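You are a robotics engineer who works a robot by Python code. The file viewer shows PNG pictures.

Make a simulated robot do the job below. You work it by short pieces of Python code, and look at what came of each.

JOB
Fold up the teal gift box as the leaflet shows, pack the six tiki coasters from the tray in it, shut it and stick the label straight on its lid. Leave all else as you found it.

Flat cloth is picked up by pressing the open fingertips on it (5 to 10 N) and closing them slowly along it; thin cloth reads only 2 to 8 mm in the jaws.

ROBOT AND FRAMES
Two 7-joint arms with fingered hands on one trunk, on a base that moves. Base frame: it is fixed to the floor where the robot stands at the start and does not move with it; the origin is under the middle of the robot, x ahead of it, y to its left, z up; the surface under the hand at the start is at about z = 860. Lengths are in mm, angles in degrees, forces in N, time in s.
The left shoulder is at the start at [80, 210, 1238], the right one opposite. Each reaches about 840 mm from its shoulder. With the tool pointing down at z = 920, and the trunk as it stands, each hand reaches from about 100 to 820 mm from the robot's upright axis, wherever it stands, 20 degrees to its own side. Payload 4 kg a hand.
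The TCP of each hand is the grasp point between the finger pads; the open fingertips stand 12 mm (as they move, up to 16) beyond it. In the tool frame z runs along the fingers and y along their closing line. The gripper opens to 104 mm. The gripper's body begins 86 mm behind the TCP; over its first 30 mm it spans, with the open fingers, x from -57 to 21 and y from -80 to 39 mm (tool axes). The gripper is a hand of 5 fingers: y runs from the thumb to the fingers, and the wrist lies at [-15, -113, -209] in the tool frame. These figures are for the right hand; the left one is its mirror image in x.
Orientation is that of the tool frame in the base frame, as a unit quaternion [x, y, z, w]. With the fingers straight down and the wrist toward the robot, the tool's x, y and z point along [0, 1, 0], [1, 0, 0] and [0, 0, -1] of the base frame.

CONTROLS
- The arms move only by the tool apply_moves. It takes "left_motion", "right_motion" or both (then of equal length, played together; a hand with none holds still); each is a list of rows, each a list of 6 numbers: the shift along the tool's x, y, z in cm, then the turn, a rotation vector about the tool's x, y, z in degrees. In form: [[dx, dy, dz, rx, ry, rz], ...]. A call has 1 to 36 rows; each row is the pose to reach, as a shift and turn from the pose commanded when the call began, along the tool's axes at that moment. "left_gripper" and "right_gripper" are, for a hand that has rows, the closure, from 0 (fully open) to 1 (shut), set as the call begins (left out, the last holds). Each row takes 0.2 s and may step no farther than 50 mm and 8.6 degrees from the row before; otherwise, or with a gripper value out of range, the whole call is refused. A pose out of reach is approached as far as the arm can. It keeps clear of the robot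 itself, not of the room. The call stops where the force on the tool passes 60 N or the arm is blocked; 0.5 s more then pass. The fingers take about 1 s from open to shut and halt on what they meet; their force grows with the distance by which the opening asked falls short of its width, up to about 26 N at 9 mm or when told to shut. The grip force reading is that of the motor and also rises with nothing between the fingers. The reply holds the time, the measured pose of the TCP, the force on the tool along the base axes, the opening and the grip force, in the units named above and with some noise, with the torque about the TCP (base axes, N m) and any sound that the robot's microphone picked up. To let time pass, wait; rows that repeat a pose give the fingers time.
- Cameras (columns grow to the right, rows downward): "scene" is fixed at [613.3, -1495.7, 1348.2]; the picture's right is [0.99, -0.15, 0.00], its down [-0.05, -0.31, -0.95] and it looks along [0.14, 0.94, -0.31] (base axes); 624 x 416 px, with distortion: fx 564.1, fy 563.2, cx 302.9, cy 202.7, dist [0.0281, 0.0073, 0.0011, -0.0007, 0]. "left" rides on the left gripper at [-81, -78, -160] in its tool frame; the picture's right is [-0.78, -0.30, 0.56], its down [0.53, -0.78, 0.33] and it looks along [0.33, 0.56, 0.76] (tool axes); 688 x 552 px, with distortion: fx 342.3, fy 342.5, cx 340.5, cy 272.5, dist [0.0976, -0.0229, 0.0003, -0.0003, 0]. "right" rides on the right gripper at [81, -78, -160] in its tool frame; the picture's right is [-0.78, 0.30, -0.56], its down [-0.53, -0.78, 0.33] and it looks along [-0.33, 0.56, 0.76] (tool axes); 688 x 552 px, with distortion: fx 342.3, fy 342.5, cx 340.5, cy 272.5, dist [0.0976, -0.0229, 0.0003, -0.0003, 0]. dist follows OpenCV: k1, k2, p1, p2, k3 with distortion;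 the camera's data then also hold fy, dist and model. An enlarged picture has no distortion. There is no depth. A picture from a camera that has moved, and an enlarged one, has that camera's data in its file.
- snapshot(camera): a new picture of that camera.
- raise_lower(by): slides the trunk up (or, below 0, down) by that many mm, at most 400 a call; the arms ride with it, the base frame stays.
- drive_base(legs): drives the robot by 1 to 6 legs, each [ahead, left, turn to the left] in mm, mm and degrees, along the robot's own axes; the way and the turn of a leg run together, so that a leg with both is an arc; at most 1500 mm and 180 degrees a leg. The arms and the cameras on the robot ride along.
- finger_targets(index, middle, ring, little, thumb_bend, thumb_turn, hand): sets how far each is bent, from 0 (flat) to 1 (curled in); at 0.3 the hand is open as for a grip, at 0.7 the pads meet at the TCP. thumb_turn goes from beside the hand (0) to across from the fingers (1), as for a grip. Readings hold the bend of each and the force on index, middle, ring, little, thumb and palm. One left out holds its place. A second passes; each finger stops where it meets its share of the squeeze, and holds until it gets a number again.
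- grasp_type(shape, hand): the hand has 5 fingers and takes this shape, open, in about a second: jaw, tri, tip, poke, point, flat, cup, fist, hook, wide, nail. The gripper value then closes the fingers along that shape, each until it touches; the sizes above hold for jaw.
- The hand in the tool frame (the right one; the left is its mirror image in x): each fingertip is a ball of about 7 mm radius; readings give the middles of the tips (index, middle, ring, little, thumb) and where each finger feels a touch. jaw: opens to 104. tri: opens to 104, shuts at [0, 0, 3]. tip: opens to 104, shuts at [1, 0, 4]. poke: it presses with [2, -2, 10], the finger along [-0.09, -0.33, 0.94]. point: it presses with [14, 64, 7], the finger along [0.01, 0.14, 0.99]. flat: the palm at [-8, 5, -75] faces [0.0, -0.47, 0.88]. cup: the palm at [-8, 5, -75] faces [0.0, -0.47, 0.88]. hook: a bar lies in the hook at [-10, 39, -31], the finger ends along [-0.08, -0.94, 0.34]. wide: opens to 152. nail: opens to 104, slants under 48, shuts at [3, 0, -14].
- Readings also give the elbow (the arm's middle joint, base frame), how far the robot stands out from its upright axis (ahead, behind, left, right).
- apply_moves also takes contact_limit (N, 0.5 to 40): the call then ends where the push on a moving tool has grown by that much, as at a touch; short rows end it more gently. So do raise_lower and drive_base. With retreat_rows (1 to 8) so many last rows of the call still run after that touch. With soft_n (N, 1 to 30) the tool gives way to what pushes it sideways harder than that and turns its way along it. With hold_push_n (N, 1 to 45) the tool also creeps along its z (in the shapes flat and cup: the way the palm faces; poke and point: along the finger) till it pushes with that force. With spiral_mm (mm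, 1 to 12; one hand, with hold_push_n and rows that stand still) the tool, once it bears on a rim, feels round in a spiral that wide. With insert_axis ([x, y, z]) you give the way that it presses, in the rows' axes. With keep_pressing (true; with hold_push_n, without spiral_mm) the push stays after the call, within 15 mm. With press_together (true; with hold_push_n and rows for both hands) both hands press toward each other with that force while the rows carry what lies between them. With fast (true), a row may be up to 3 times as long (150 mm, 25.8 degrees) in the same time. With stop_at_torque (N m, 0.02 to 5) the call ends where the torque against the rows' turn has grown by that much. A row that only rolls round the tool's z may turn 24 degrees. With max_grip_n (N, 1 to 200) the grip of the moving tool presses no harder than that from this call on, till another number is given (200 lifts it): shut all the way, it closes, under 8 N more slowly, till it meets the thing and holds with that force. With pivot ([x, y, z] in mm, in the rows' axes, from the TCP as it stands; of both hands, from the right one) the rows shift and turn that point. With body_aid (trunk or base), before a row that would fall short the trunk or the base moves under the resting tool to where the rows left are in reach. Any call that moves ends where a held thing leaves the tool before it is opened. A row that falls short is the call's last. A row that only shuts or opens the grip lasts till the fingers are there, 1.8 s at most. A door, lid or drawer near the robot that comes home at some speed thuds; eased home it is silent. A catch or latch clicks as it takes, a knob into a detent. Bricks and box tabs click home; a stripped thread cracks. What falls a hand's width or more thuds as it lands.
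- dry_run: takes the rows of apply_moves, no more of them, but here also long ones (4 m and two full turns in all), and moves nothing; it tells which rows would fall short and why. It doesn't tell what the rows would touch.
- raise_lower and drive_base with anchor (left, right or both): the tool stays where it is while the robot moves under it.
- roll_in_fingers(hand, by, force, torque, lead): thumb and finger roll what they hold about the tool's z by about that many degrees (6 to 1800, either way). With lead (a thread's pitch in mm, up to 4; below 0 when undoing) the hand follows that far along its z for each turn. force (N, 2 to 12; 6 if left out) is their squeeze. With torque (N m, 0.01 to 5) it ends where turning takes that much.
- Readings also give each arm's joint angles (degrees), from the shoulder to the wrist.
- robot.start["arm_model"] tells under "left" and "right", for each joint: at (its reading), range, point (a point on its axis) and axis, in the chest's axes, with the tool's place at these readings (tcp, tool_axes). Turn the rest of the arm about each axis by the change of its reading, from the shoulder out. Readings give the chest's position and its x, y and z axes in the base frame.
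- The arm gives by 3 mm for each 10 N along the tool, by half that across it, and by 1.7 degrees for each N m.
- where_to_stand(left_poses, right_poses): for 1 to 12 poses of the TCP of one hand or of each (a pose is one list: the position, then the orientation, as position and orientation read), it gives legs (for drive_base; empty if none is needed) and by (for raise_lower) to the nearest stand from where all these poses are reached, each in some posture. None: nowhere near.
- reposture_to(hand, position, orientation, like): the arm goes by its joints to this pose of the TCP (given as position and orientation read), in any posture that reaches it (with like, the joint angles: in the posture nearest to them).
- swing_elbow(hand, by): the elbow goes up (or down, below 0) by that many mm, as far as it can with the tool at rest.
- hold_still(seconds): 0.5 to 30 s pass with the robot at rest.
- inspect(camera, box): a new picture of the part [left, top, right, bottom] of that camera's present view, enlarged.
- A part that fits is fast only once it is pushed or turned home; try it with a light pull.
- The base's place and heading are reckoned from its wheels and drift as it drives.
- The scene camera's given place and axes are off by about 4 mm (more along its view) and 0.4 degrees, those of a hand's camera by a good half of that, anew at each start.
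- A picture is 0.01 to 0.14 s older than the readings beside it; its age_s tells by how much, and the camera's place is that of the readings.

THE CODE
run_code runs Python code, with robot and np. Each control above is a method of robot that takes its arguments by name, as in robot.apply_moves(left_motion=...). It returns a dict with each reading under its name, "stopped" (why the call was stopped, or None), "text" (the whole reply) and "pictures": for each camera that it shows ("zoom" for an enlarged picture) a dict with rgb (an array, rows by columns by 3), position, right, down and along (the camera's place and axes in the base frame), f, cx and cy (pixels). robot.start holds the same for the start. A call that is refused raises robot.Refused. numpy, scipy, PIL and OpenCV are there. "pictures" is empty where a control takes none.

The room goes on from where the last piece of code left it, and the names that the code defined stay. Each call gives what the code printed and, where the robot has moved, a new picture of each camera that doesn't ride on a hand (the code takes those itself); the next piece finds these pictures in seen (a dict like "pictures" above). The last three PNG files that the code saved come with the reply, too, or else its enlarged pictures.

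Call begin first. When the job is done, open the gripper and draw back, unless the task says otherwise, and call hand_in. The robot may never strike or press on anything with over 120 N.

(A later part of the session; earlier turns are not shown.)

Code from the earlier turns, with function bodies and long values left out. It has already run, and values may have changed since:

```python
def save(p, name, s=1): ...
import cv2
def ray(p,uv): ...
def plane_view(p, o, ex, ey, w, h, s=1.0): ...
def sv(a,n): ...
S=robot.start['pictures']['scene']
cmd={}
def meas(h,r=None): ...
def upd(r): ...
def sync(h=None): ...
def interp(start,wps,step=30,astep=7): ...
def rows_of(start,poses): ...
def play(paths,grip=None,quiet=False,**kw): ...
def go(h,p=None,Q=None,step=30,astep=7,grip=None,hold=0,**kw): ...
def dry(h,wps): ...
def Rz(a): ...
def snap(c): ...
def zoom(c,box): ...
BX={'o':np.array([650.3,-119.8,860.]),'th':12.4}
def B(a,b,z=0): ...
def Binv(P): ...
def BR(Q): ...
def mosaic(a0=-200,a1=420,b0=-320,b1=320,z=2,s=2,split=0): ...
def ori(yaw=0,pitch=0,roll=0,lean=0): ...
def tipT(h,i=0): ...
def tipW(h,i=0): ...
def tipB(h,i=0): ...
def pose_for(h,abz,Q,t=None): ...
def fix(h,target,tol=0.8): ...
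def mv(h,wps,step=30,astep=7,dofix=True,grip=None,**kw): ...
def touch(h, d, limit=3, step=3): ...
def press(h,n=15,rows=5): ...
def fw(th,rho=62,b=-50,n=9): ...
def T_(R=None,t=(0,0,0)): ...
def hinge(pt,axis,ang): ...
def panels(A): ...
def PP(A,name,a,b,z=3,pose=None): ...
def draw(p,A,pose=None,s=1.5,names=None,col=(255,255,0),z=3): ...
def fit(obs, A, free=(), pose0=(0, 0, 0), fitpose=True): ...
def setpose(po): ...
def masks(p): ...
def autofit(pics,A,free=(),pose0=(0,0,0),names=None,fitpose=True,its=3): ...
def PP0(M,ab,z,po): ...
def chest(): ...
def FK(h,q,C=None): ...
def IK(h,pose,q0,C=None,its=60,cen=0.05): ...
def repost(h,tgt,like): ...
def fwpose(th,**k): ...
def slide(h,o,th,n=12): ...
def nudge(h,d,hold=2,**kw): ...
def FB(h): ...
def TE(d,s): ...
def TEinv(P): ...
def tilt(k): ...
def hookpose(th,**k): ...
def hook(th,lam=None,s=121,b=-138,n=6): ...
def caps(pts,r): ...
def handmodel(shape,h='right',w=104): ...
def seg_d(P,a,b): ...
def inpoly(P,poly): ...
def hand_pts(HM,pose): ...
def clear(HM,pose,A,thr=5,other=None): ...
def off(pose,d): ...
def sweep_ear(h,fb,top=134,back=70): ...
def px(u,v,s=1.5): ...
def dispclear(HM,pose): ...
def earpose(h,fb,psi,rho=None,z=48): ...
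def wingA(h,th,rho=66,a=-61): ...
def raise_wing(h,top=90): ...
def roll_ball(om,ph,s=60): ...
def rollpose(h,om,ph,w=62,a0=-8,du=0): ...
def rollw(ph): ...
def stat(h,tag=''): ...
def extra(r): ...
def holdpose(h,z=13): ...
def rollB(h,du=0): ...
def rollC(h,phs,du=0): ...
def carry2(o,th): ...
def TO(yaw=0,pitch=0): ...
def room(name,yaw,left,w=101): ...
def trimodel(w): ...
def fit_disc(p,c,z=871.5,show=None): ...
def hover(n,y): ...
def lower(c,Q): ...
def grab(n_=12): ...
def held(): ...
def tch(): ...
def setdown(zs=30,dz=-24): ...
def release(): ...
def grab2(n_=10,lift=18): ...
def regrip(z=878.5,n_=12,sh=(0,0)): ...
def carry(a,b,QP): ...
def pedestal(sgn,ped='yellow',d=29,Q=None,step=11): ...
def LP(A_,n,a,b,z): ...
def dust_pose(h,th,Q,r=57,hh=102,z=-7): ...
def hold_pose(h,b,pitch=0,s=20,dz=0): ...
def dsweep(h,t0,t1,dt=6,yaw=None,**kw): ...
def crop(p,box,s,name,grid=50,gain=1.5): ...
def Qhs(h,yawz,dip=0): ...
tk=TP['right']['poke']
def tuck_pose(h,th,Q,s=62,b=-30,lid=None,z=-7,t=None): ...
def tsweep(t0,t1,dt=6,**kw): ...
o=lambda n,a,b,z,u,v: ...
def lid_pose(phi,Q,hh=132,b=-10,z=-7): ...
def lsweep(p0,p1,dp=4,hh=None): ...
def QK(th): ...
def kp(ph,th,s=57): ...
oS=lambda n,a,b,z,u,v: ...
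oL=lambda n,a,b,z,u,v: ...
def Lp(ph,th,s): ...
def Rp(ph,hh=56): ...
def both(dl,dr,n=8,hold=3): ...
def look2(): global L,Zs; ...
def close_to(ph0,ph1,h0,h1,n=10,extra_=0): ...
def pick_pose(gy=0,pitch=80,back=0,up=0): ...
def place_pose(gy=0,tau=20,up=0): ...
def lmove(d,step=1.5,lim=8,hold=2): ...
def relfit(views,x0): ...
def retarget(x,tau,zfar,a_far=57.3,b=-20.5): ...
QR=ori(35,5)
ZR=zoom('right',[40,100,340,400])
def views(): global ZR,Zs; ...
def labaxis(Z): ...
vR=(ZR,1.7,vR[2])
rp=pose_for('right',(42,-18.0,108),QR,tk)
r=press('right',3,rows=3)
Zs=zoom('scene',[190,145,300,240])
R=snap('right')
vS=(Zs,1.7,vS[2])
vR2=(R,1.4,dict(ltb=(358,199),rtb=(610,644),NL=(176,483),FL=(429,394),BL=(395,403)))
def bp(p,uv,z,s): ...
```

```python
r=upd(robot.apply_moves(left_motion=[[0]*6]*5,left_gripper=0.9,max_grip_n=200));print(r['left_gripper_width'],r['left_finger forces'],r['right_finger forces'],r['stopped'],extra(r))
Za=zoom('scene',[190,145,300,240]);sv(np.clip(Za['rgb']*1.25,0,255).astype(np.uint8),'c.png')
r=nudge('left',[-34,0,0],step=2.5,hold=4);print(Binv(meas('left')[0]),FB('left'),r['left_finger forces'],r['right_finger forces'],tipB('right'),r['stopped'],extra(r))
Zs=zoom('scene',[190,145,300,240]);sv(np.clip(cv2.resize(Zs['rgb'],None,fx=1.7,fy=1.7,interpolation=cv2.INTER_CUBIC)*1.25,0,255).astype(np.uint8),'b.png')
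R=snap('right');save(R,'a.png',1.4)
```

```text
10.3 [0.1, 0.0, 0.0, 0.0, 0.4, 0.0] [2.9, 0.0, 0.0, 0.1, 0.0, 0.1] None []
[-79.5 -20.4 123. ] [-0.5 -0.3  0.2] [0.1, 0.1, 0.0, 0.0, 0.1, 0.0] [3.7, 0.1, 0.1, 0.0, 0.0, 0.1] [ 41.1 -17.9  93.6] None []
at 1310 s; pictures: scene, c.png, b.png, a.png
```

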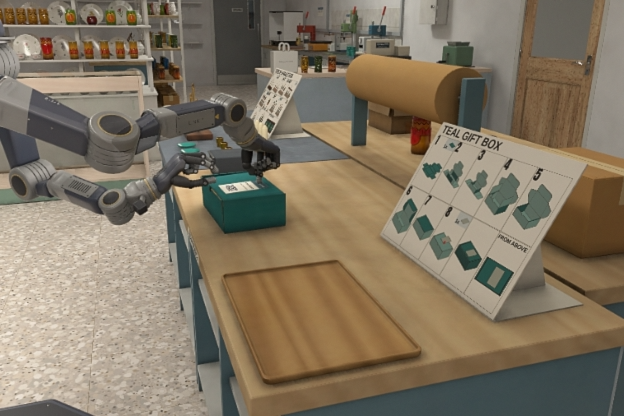

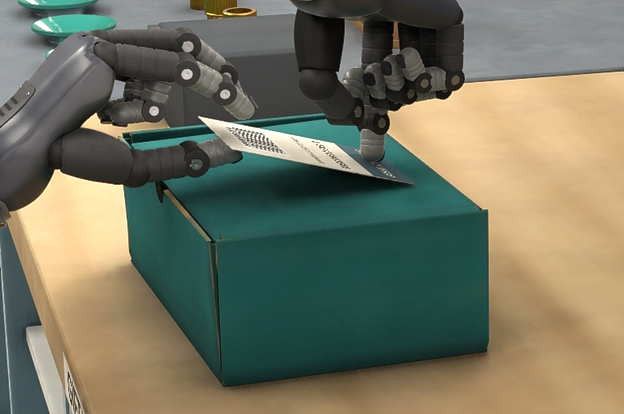

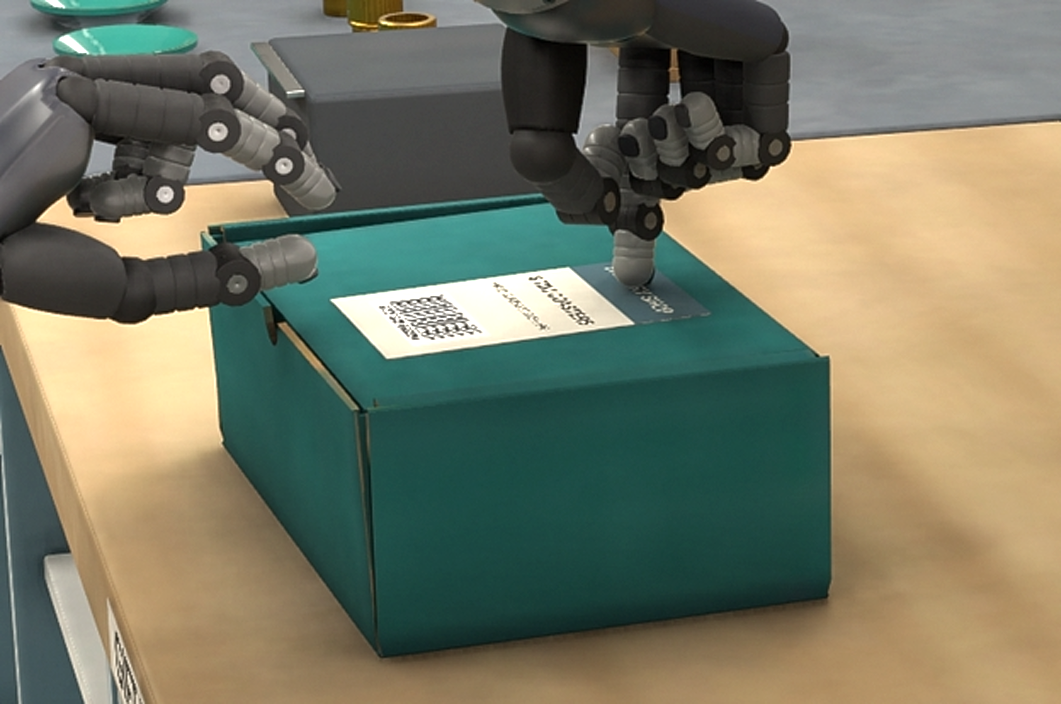

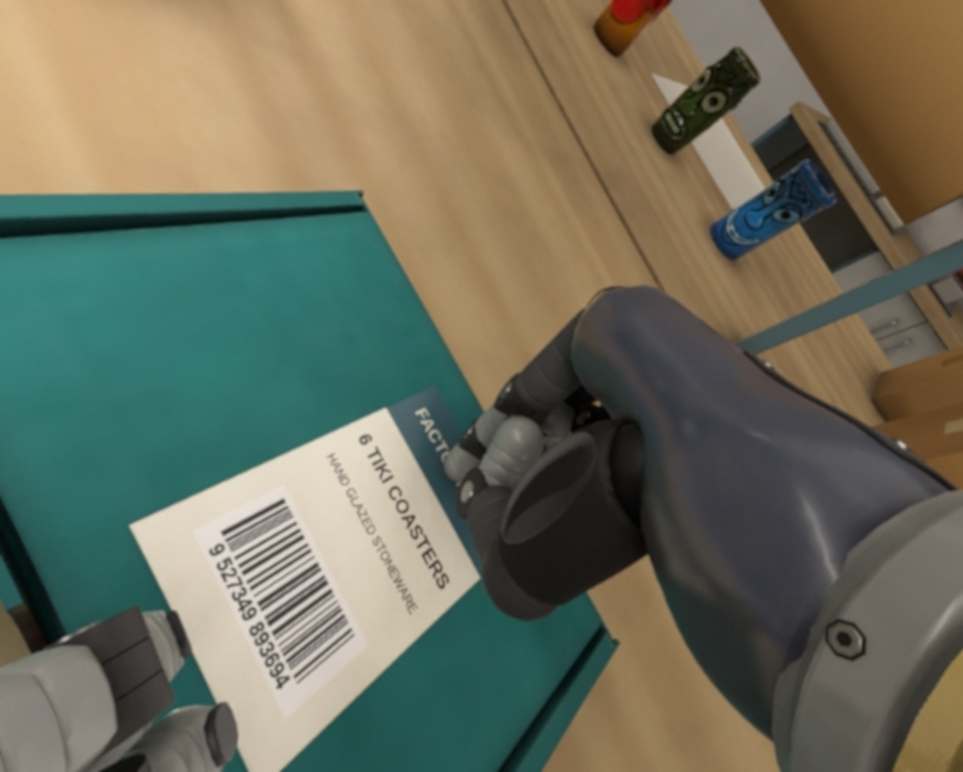

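```python
for n_,a_,b_ in[('wall',((2,196),86),((363,192),86)),('back',((619,643),85),((363,192),85)),('label L',((129,526),82.8),((436,387),85.3))]:
    P,Q_=bp(R,*a_,1.4),bp(R,*b_,1.4);print(n_,P,Q_,np.degrees(np.arctan2(*(Q_-P)[[1,0]])).round(2),np.linalg.norm(P-Q_).round(1))
p,Q=cmd['left'];W=[(p+Rz(BX['th']).apply([-25,10,25]),Q),(p+Rz(BX['th']).apply([-70,190,70]),Q)]
print(dry('left',W)[:160].split('\n')[0])
mv('left',W,step=22,dofix=False)
r=press('right',6,rows=6);print(extra(r))
sync('right');r=nudge('right',[0,0,12],step=3,hold=1);print(FB('right'),extra(r))
Zs=zoom('scene',[190,145,300,240]);sv(np.clip(cv2.resize(Zs['rgb'],None,fx=1.7,fy=1.7,interpolation=cv2.INTER_CUBIC)*1.25,0,255).astype(np.uint8),'b.png')
```

```text
wall [-49.2 120.   86. ] [ 76. 120.  86.] 0.01 125.2
back [  77.3 -117.4   85. ] [ 77.  120.7  85. ] 90.07 238.2
label L [-58.1  18.4  82.8] [56.5 19.2 85.3] 0.4 114.6
every row is in reach
left tip [-144.4  159.1  204.2] F [0.1 0.3 0.6] J [-14.3 -17.9  -2.9 110.1  43.7  30.3 -45.9] elbow [-660.7  283.9  104.1]
R p [ 711.3 -102.8  955.9] cmd-p [0. 0. 0.] dR 0.0 F [-1.6 -1.6  6. ] w 0.2 ff [6.3 0.  0.  0.  0.  0. ]
  >> right joints allow a turn about the tool's z of: [90.0, -30.0]
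tip [ 41.  -17.9  93.4]
[]
[ 0.2  0.6 -0.2] []
at 1316 s; pictures: scene, b.png
```

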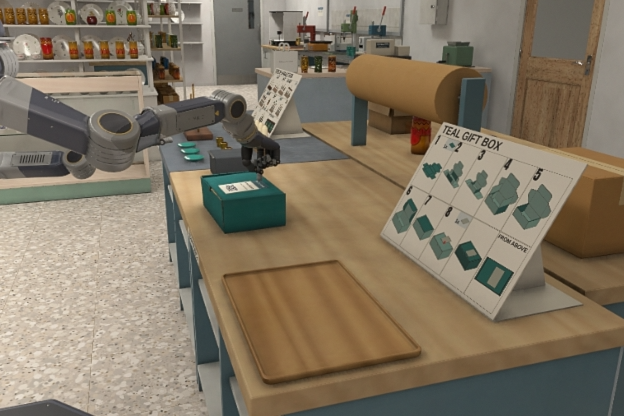

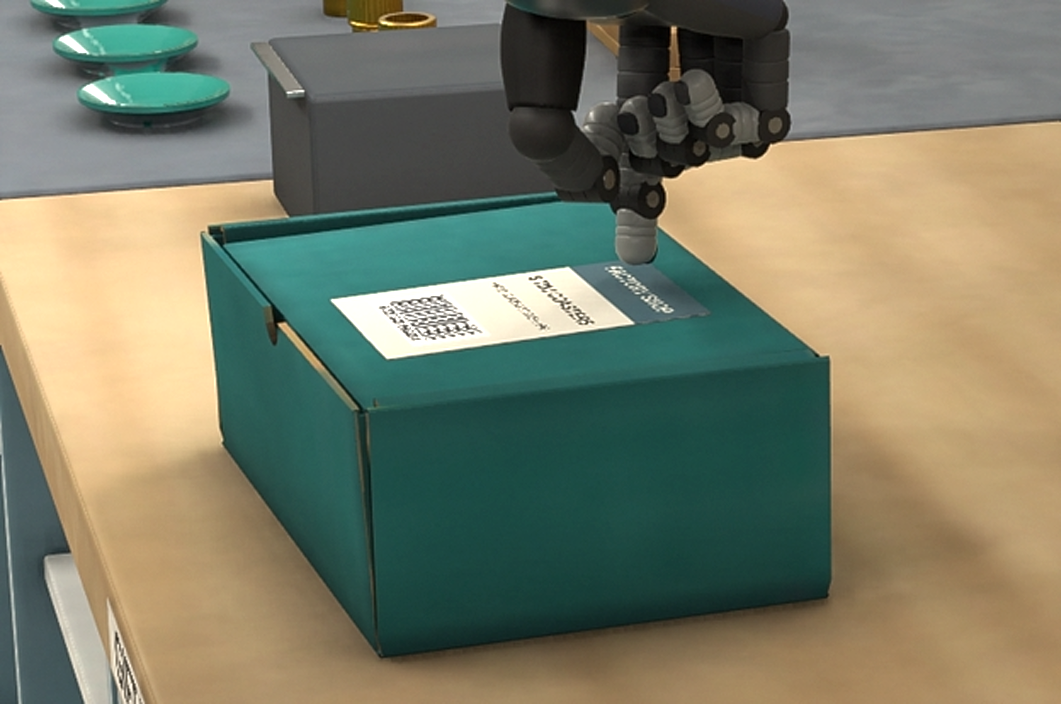

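```python
def dab(a,b,n=8,rows=7):
    z0=84.9-(78-a)*0.023+7+2
    t=pose_for('right',(a-1.5,b+2,z0+7),QR,tk)
    go('right',t[0],t[1],step=12,hold=1,quiet=True)
    p,Q=cmd['right']
    r=play({'right':interp(cmd['right'],[(p+[0,0,-12],Q)],2)},contact_limit=2.5,quiet=True) if False else upd(robot.apply_moves(right_motion=rows_of(cmd['right'],interp(cmd['right'],[(p+[0,0,-12],Q)],2)),contact_limit=2.5));sync('right')
    z1=tipB('right')[2]
    ax=cmd['right'][1].inv().apply([0,0,-1])
    r=upd(robot.apply_moves(right_motion=[[0]*6]*rows,hold_push_n=n,insert_axis=list(map(float,ax))));sync('right')
    print((a,b),'touch z',z1,'pressed',tipB('right'),'F',FB('right'),r['right_finger forces'][0],extra(r))
    nudge('right',[0,0,11],step=4,hold=0)
dab(0,-20)
dab(-42,-20,6)
Zs=zoom('scene',[190,145,300,240]);sv(np.clip(cv2.resize(Zs['rgb'],None,fx=1.7,fy=1.7,interpolation=cv2.INTER_CUBIC)*1.25,0,255).astype(np.uint8),'b.png')
```

```text
(0, -20) touch z 92.07727067257109 pressed [ -1.7 -17.4  91.9] F [-0.1  0.9  6.8] 7.1 []
(-42, -20) touch z 91.62287943669808 pressed [-43.5 -20.7  90. ] F [-0.2 -0.1  4.9] 5.6 []
at 1327 s; pictures: scene, b.png
```

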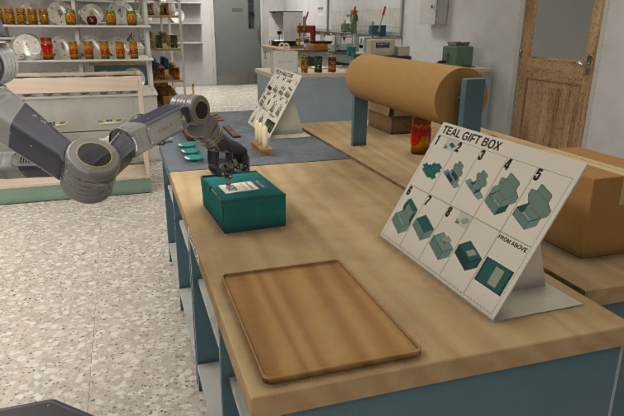

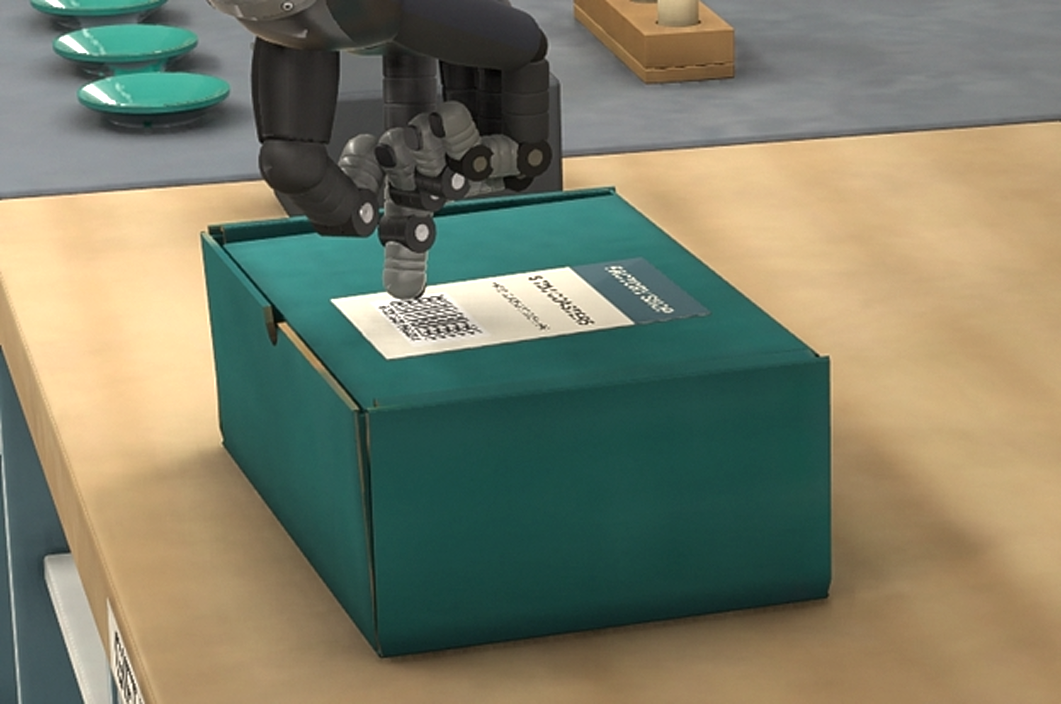

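```python
for a_,b_ in[(-44,6),(-44,-46),(0,-46),(44,-46),(44,6),(0,6)]: dab(a_,b_,8,6)
dab(0,-20,13,10)
Zs=zoom('scene',[190,145,300,240]);sv(np.clip(cv2.resize(Zs['rgb'],None,fx=1.7,fy=1.7,interpolation=cv2.INTER_CUBIC)*1.25,0,255).astype(np.uint8),'b.png')
```

```text
(-44, 6) touch z 90.37220341966507 pressed [-48.9   7.5  90.7] F [0.4 0.4 8.3] 8.1 []
(-44, -46) touch z 89.87223978172197 pressed [-44.6 -42.7  89. ] F [-0.4  0.1  8.6] 9.3 []
(0, -46) touch z 93.11612938074414 pressed [ -0.9 -44.1  91. ] F [-1.  -0.1  9. ] 9.2 []
(44, -46) touch z 93.70886491763655 pressed [ 41.1 -45.2  92.7] F [ 0.8 -1.1  8.7] 8.2 []
(44, 6) touch z 94.18718269554869 pressed [41.1  7.  93.9] F [ 0.4 -0.9  8.3] 8.9 []
(0, 6) touch z 92.6089370341234 pressed [-1.9  8.9 92. ] F [0.2 2.  8.2] 7.1 []
(0, -20) touch z 89.86272086820632 pressed [ -4.1 -22.   90.2] F [-0.7 -1.7 14. ] 14.0 []
at 1364 s; pictures: scene, b.png
```

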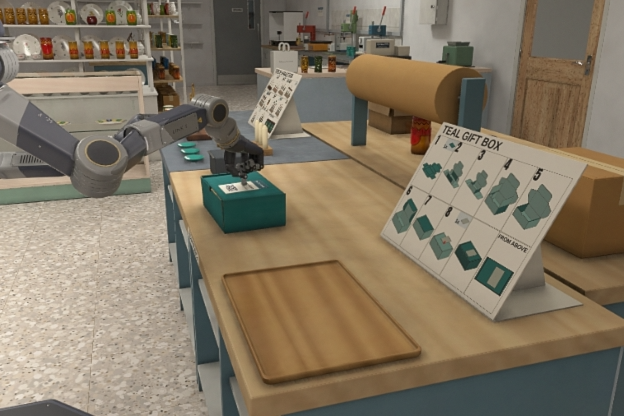

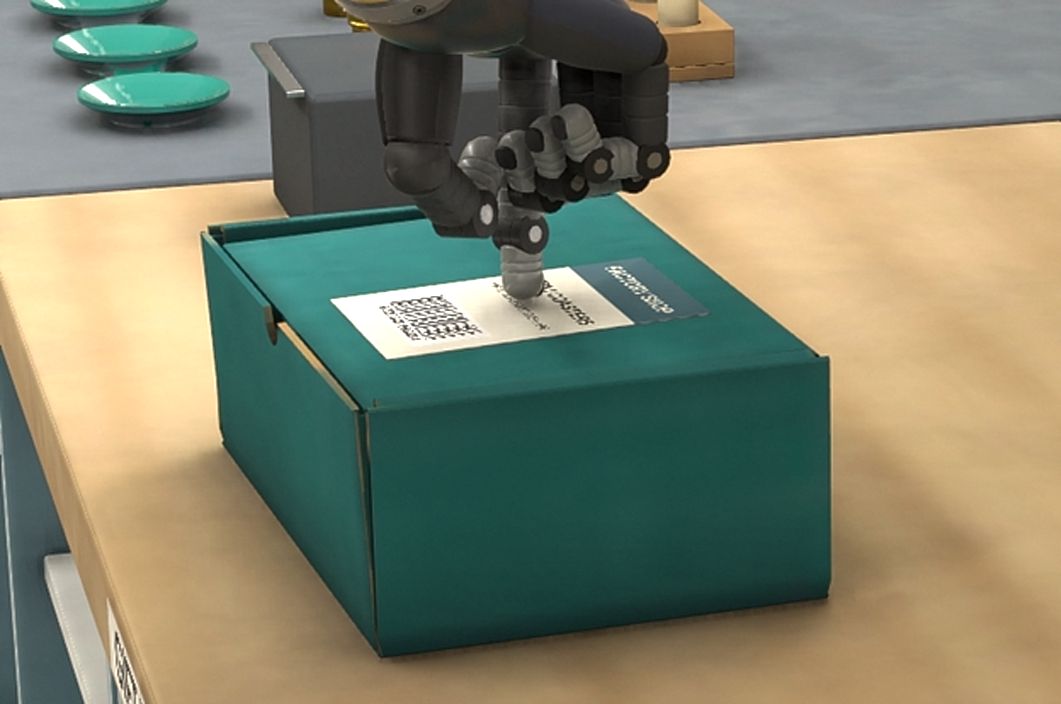

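```python
p,Q=cmd['right']
r=upd(robot.apply_moves(right_motion=rows_of(cmd['right'],interp(cmd['right'],[(p+[0,0,-14],Q)],2)),contact_limit=2.0));sync('right')
p,Q=cmd['right'];ax=Q.inv().apply([0,0,-1])
W=[(p,Q)]*2+[(p+Rz(BX['th']).apply([d,0,0]),Q) for d in np.arange(2,15,2)]
r=upd(robot.apply_moves(right_motion=rows_of(cmd['right'],W),hold_push_n=3,insert_axis=list(map(float,ax))));sync('right');print(tipB('right'),FB('right'),r['right_finger forces'],extra(r))
nudge('right',[0,0,14],step=4,hold=1)
Zs2=zoom('scene',[190,145,300,240]);sv(np.clip(cv2.resize(Zs2['rgb'],None,fx=1.7,fy=1.7,interpolation=cv2.INTER_CUBIC)*1.25,0,255).astype(np.uint8),'b.png')
```

```text
[  8.6 -19.9  93.1] [-0.6 -0.1  4.3] [3.2, 0.0, 0.0, 0.0, 0.0, 0.0] []
at 1369 s; pictures: scene, b.png
```

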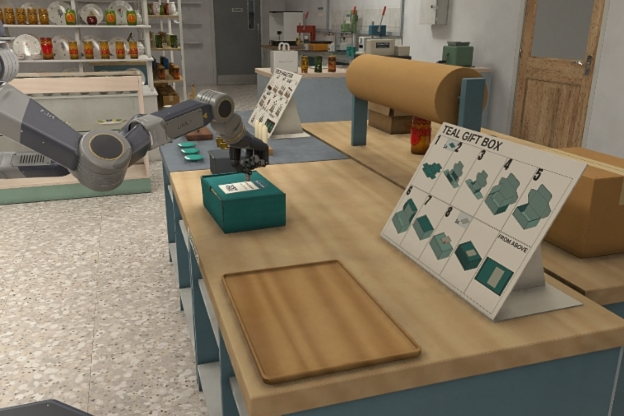

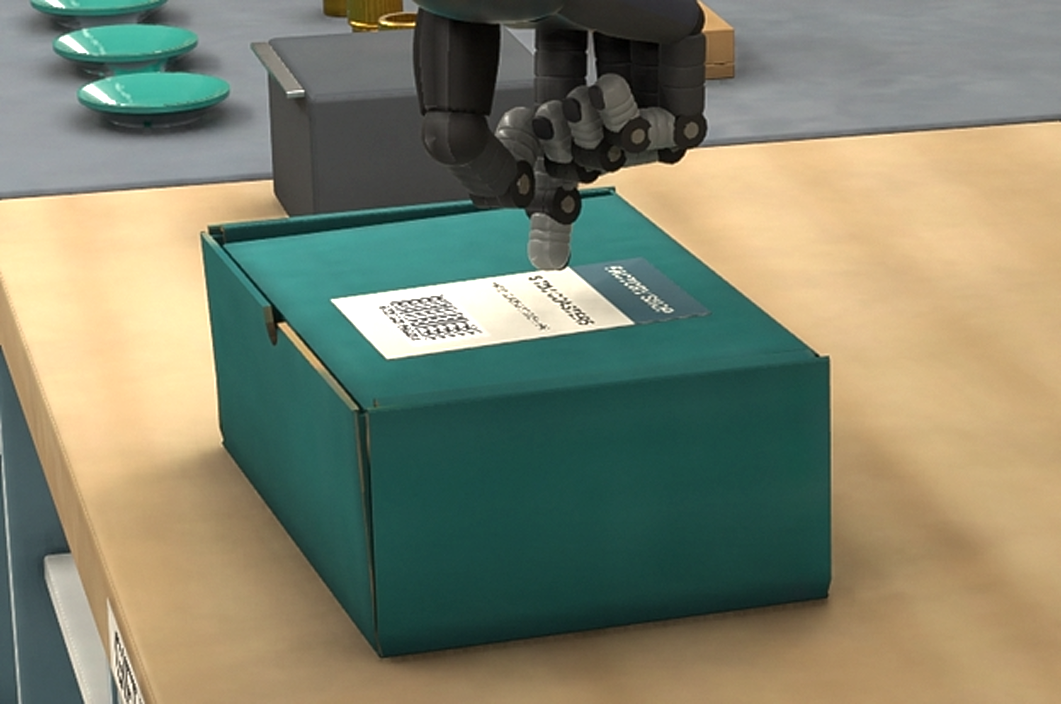

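```python
p,Q=cmd['right']
mv('right',[(p+[0,0,70],Q),(B(10,-110,230),ori(55,5))])
R=snap('right');ex=Rz(BX['th']).apply([0,-1,0]);ey=Rz(BX['th']).apply([-1,0,0])
im=plane_view(R,B(110,150,84.5),ex,ey,300,220,3.2);sv(np.clip(im*1.2,0,255).astype(np.uint8),'a.png')
mv('right',[(B(-190,-290,220),ori(30,15))],dofix=False)
r=upd(robot.grasp_type(shape='jaw',hand='right'));r=upd(robot.grasp_type(shape='jaw',hand='left'));sync()
r=upd(robot.apply_moves(left_motion=[[0]*6]*4,right_motion=[[0]*6]*4,left_gripper=0.0,right_gripper=0.0,max_grip_n=200))
r=upd(robot.drive_base(legs=[[-100,0,0]]));sync();print(r['stopped'],r['robot x, y, heading'],r['left_gripper_width'],r['right_gripper_width'])
r=upd(robot.hold_still(seconds=15));print(extra(r),Binv(meas('left')[0]),Binv(meas('right')[0]))
Sc=snap('scene');sv(np.vstack([cv2.resize(S['rgb'],None,fx=1.4,fy=1.4),cv2.resize(Sc['rgb'],None,fx=1.4,fy=1.4)]),'c.png')
Zs2=zoom('scene',[190,145,300,240]);sv(np.clip(cv2.resize(Zs2['rgb'],None,fx=1.7,fy=1.7,interpolation=cv2.INTER_CUBIC)*1.25,0,255).astype(np.uint8),'b.png')
```

```text
right tip [   8.7 -106.7  225.9] F [ 0.4 -0.2  0.4] J [ 18.1  78.5 -44.5  46.7  75.6 -79.9 -40.7] elbow [-322.5 -289.9  303.7]
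right tip [-192.2 -284.5  216.8] F [ 0.1 -0.5 -0.8] J [ 66.5  47.9 -40.4 104.5  71.9 -89.9 -24.5] elbow [-527.2 -375.5  170.3]
None [-81.3, -207.4, 8.8] 97.7 96.0
[] [-253.3  175.7  193.7] [-294.1 -280.   220.2]
at 1395 s; pictures: scene, a.png, c.png, b.png
```

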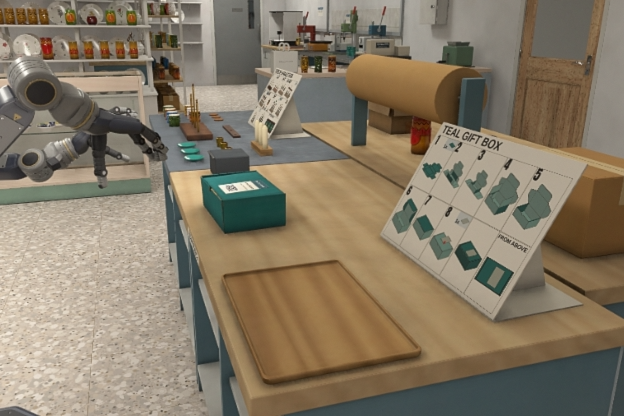

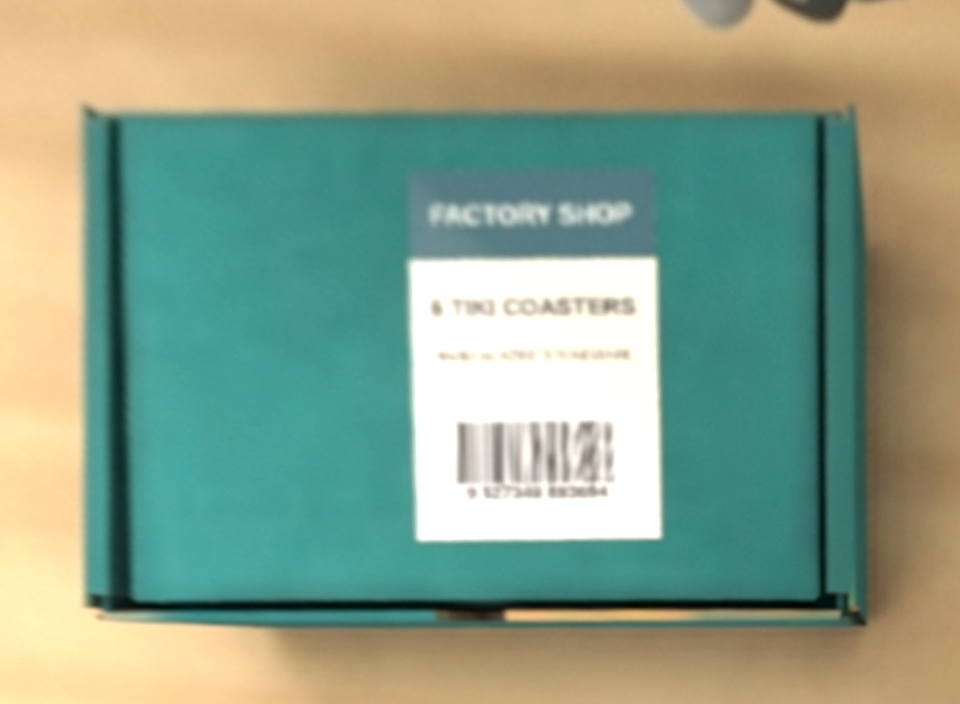

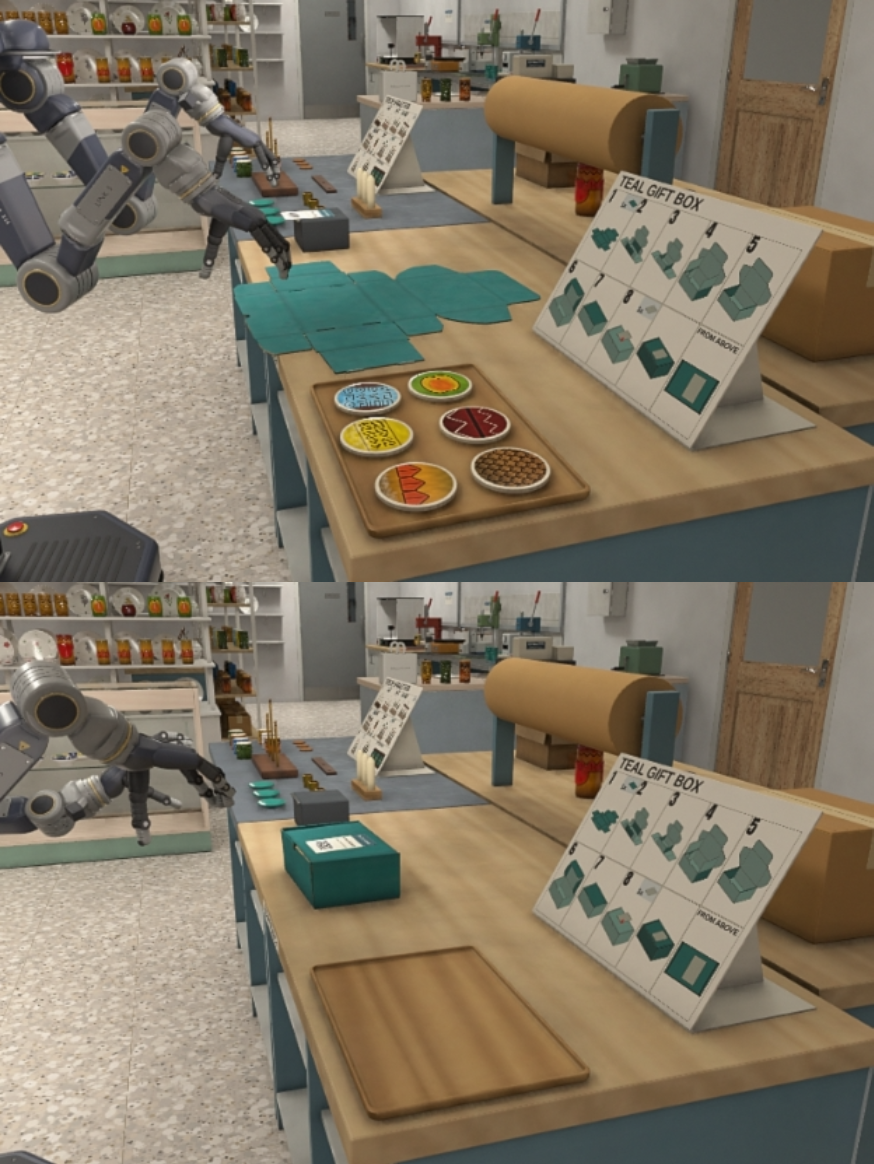

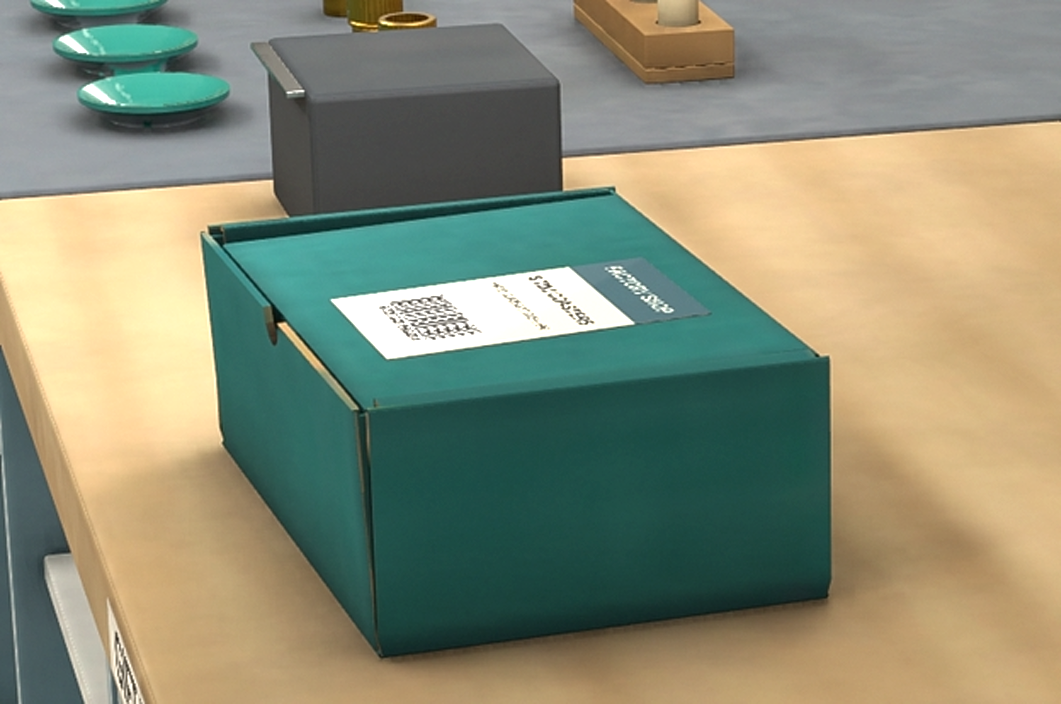

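Request:
hand_in()

```text
Handed in.
```

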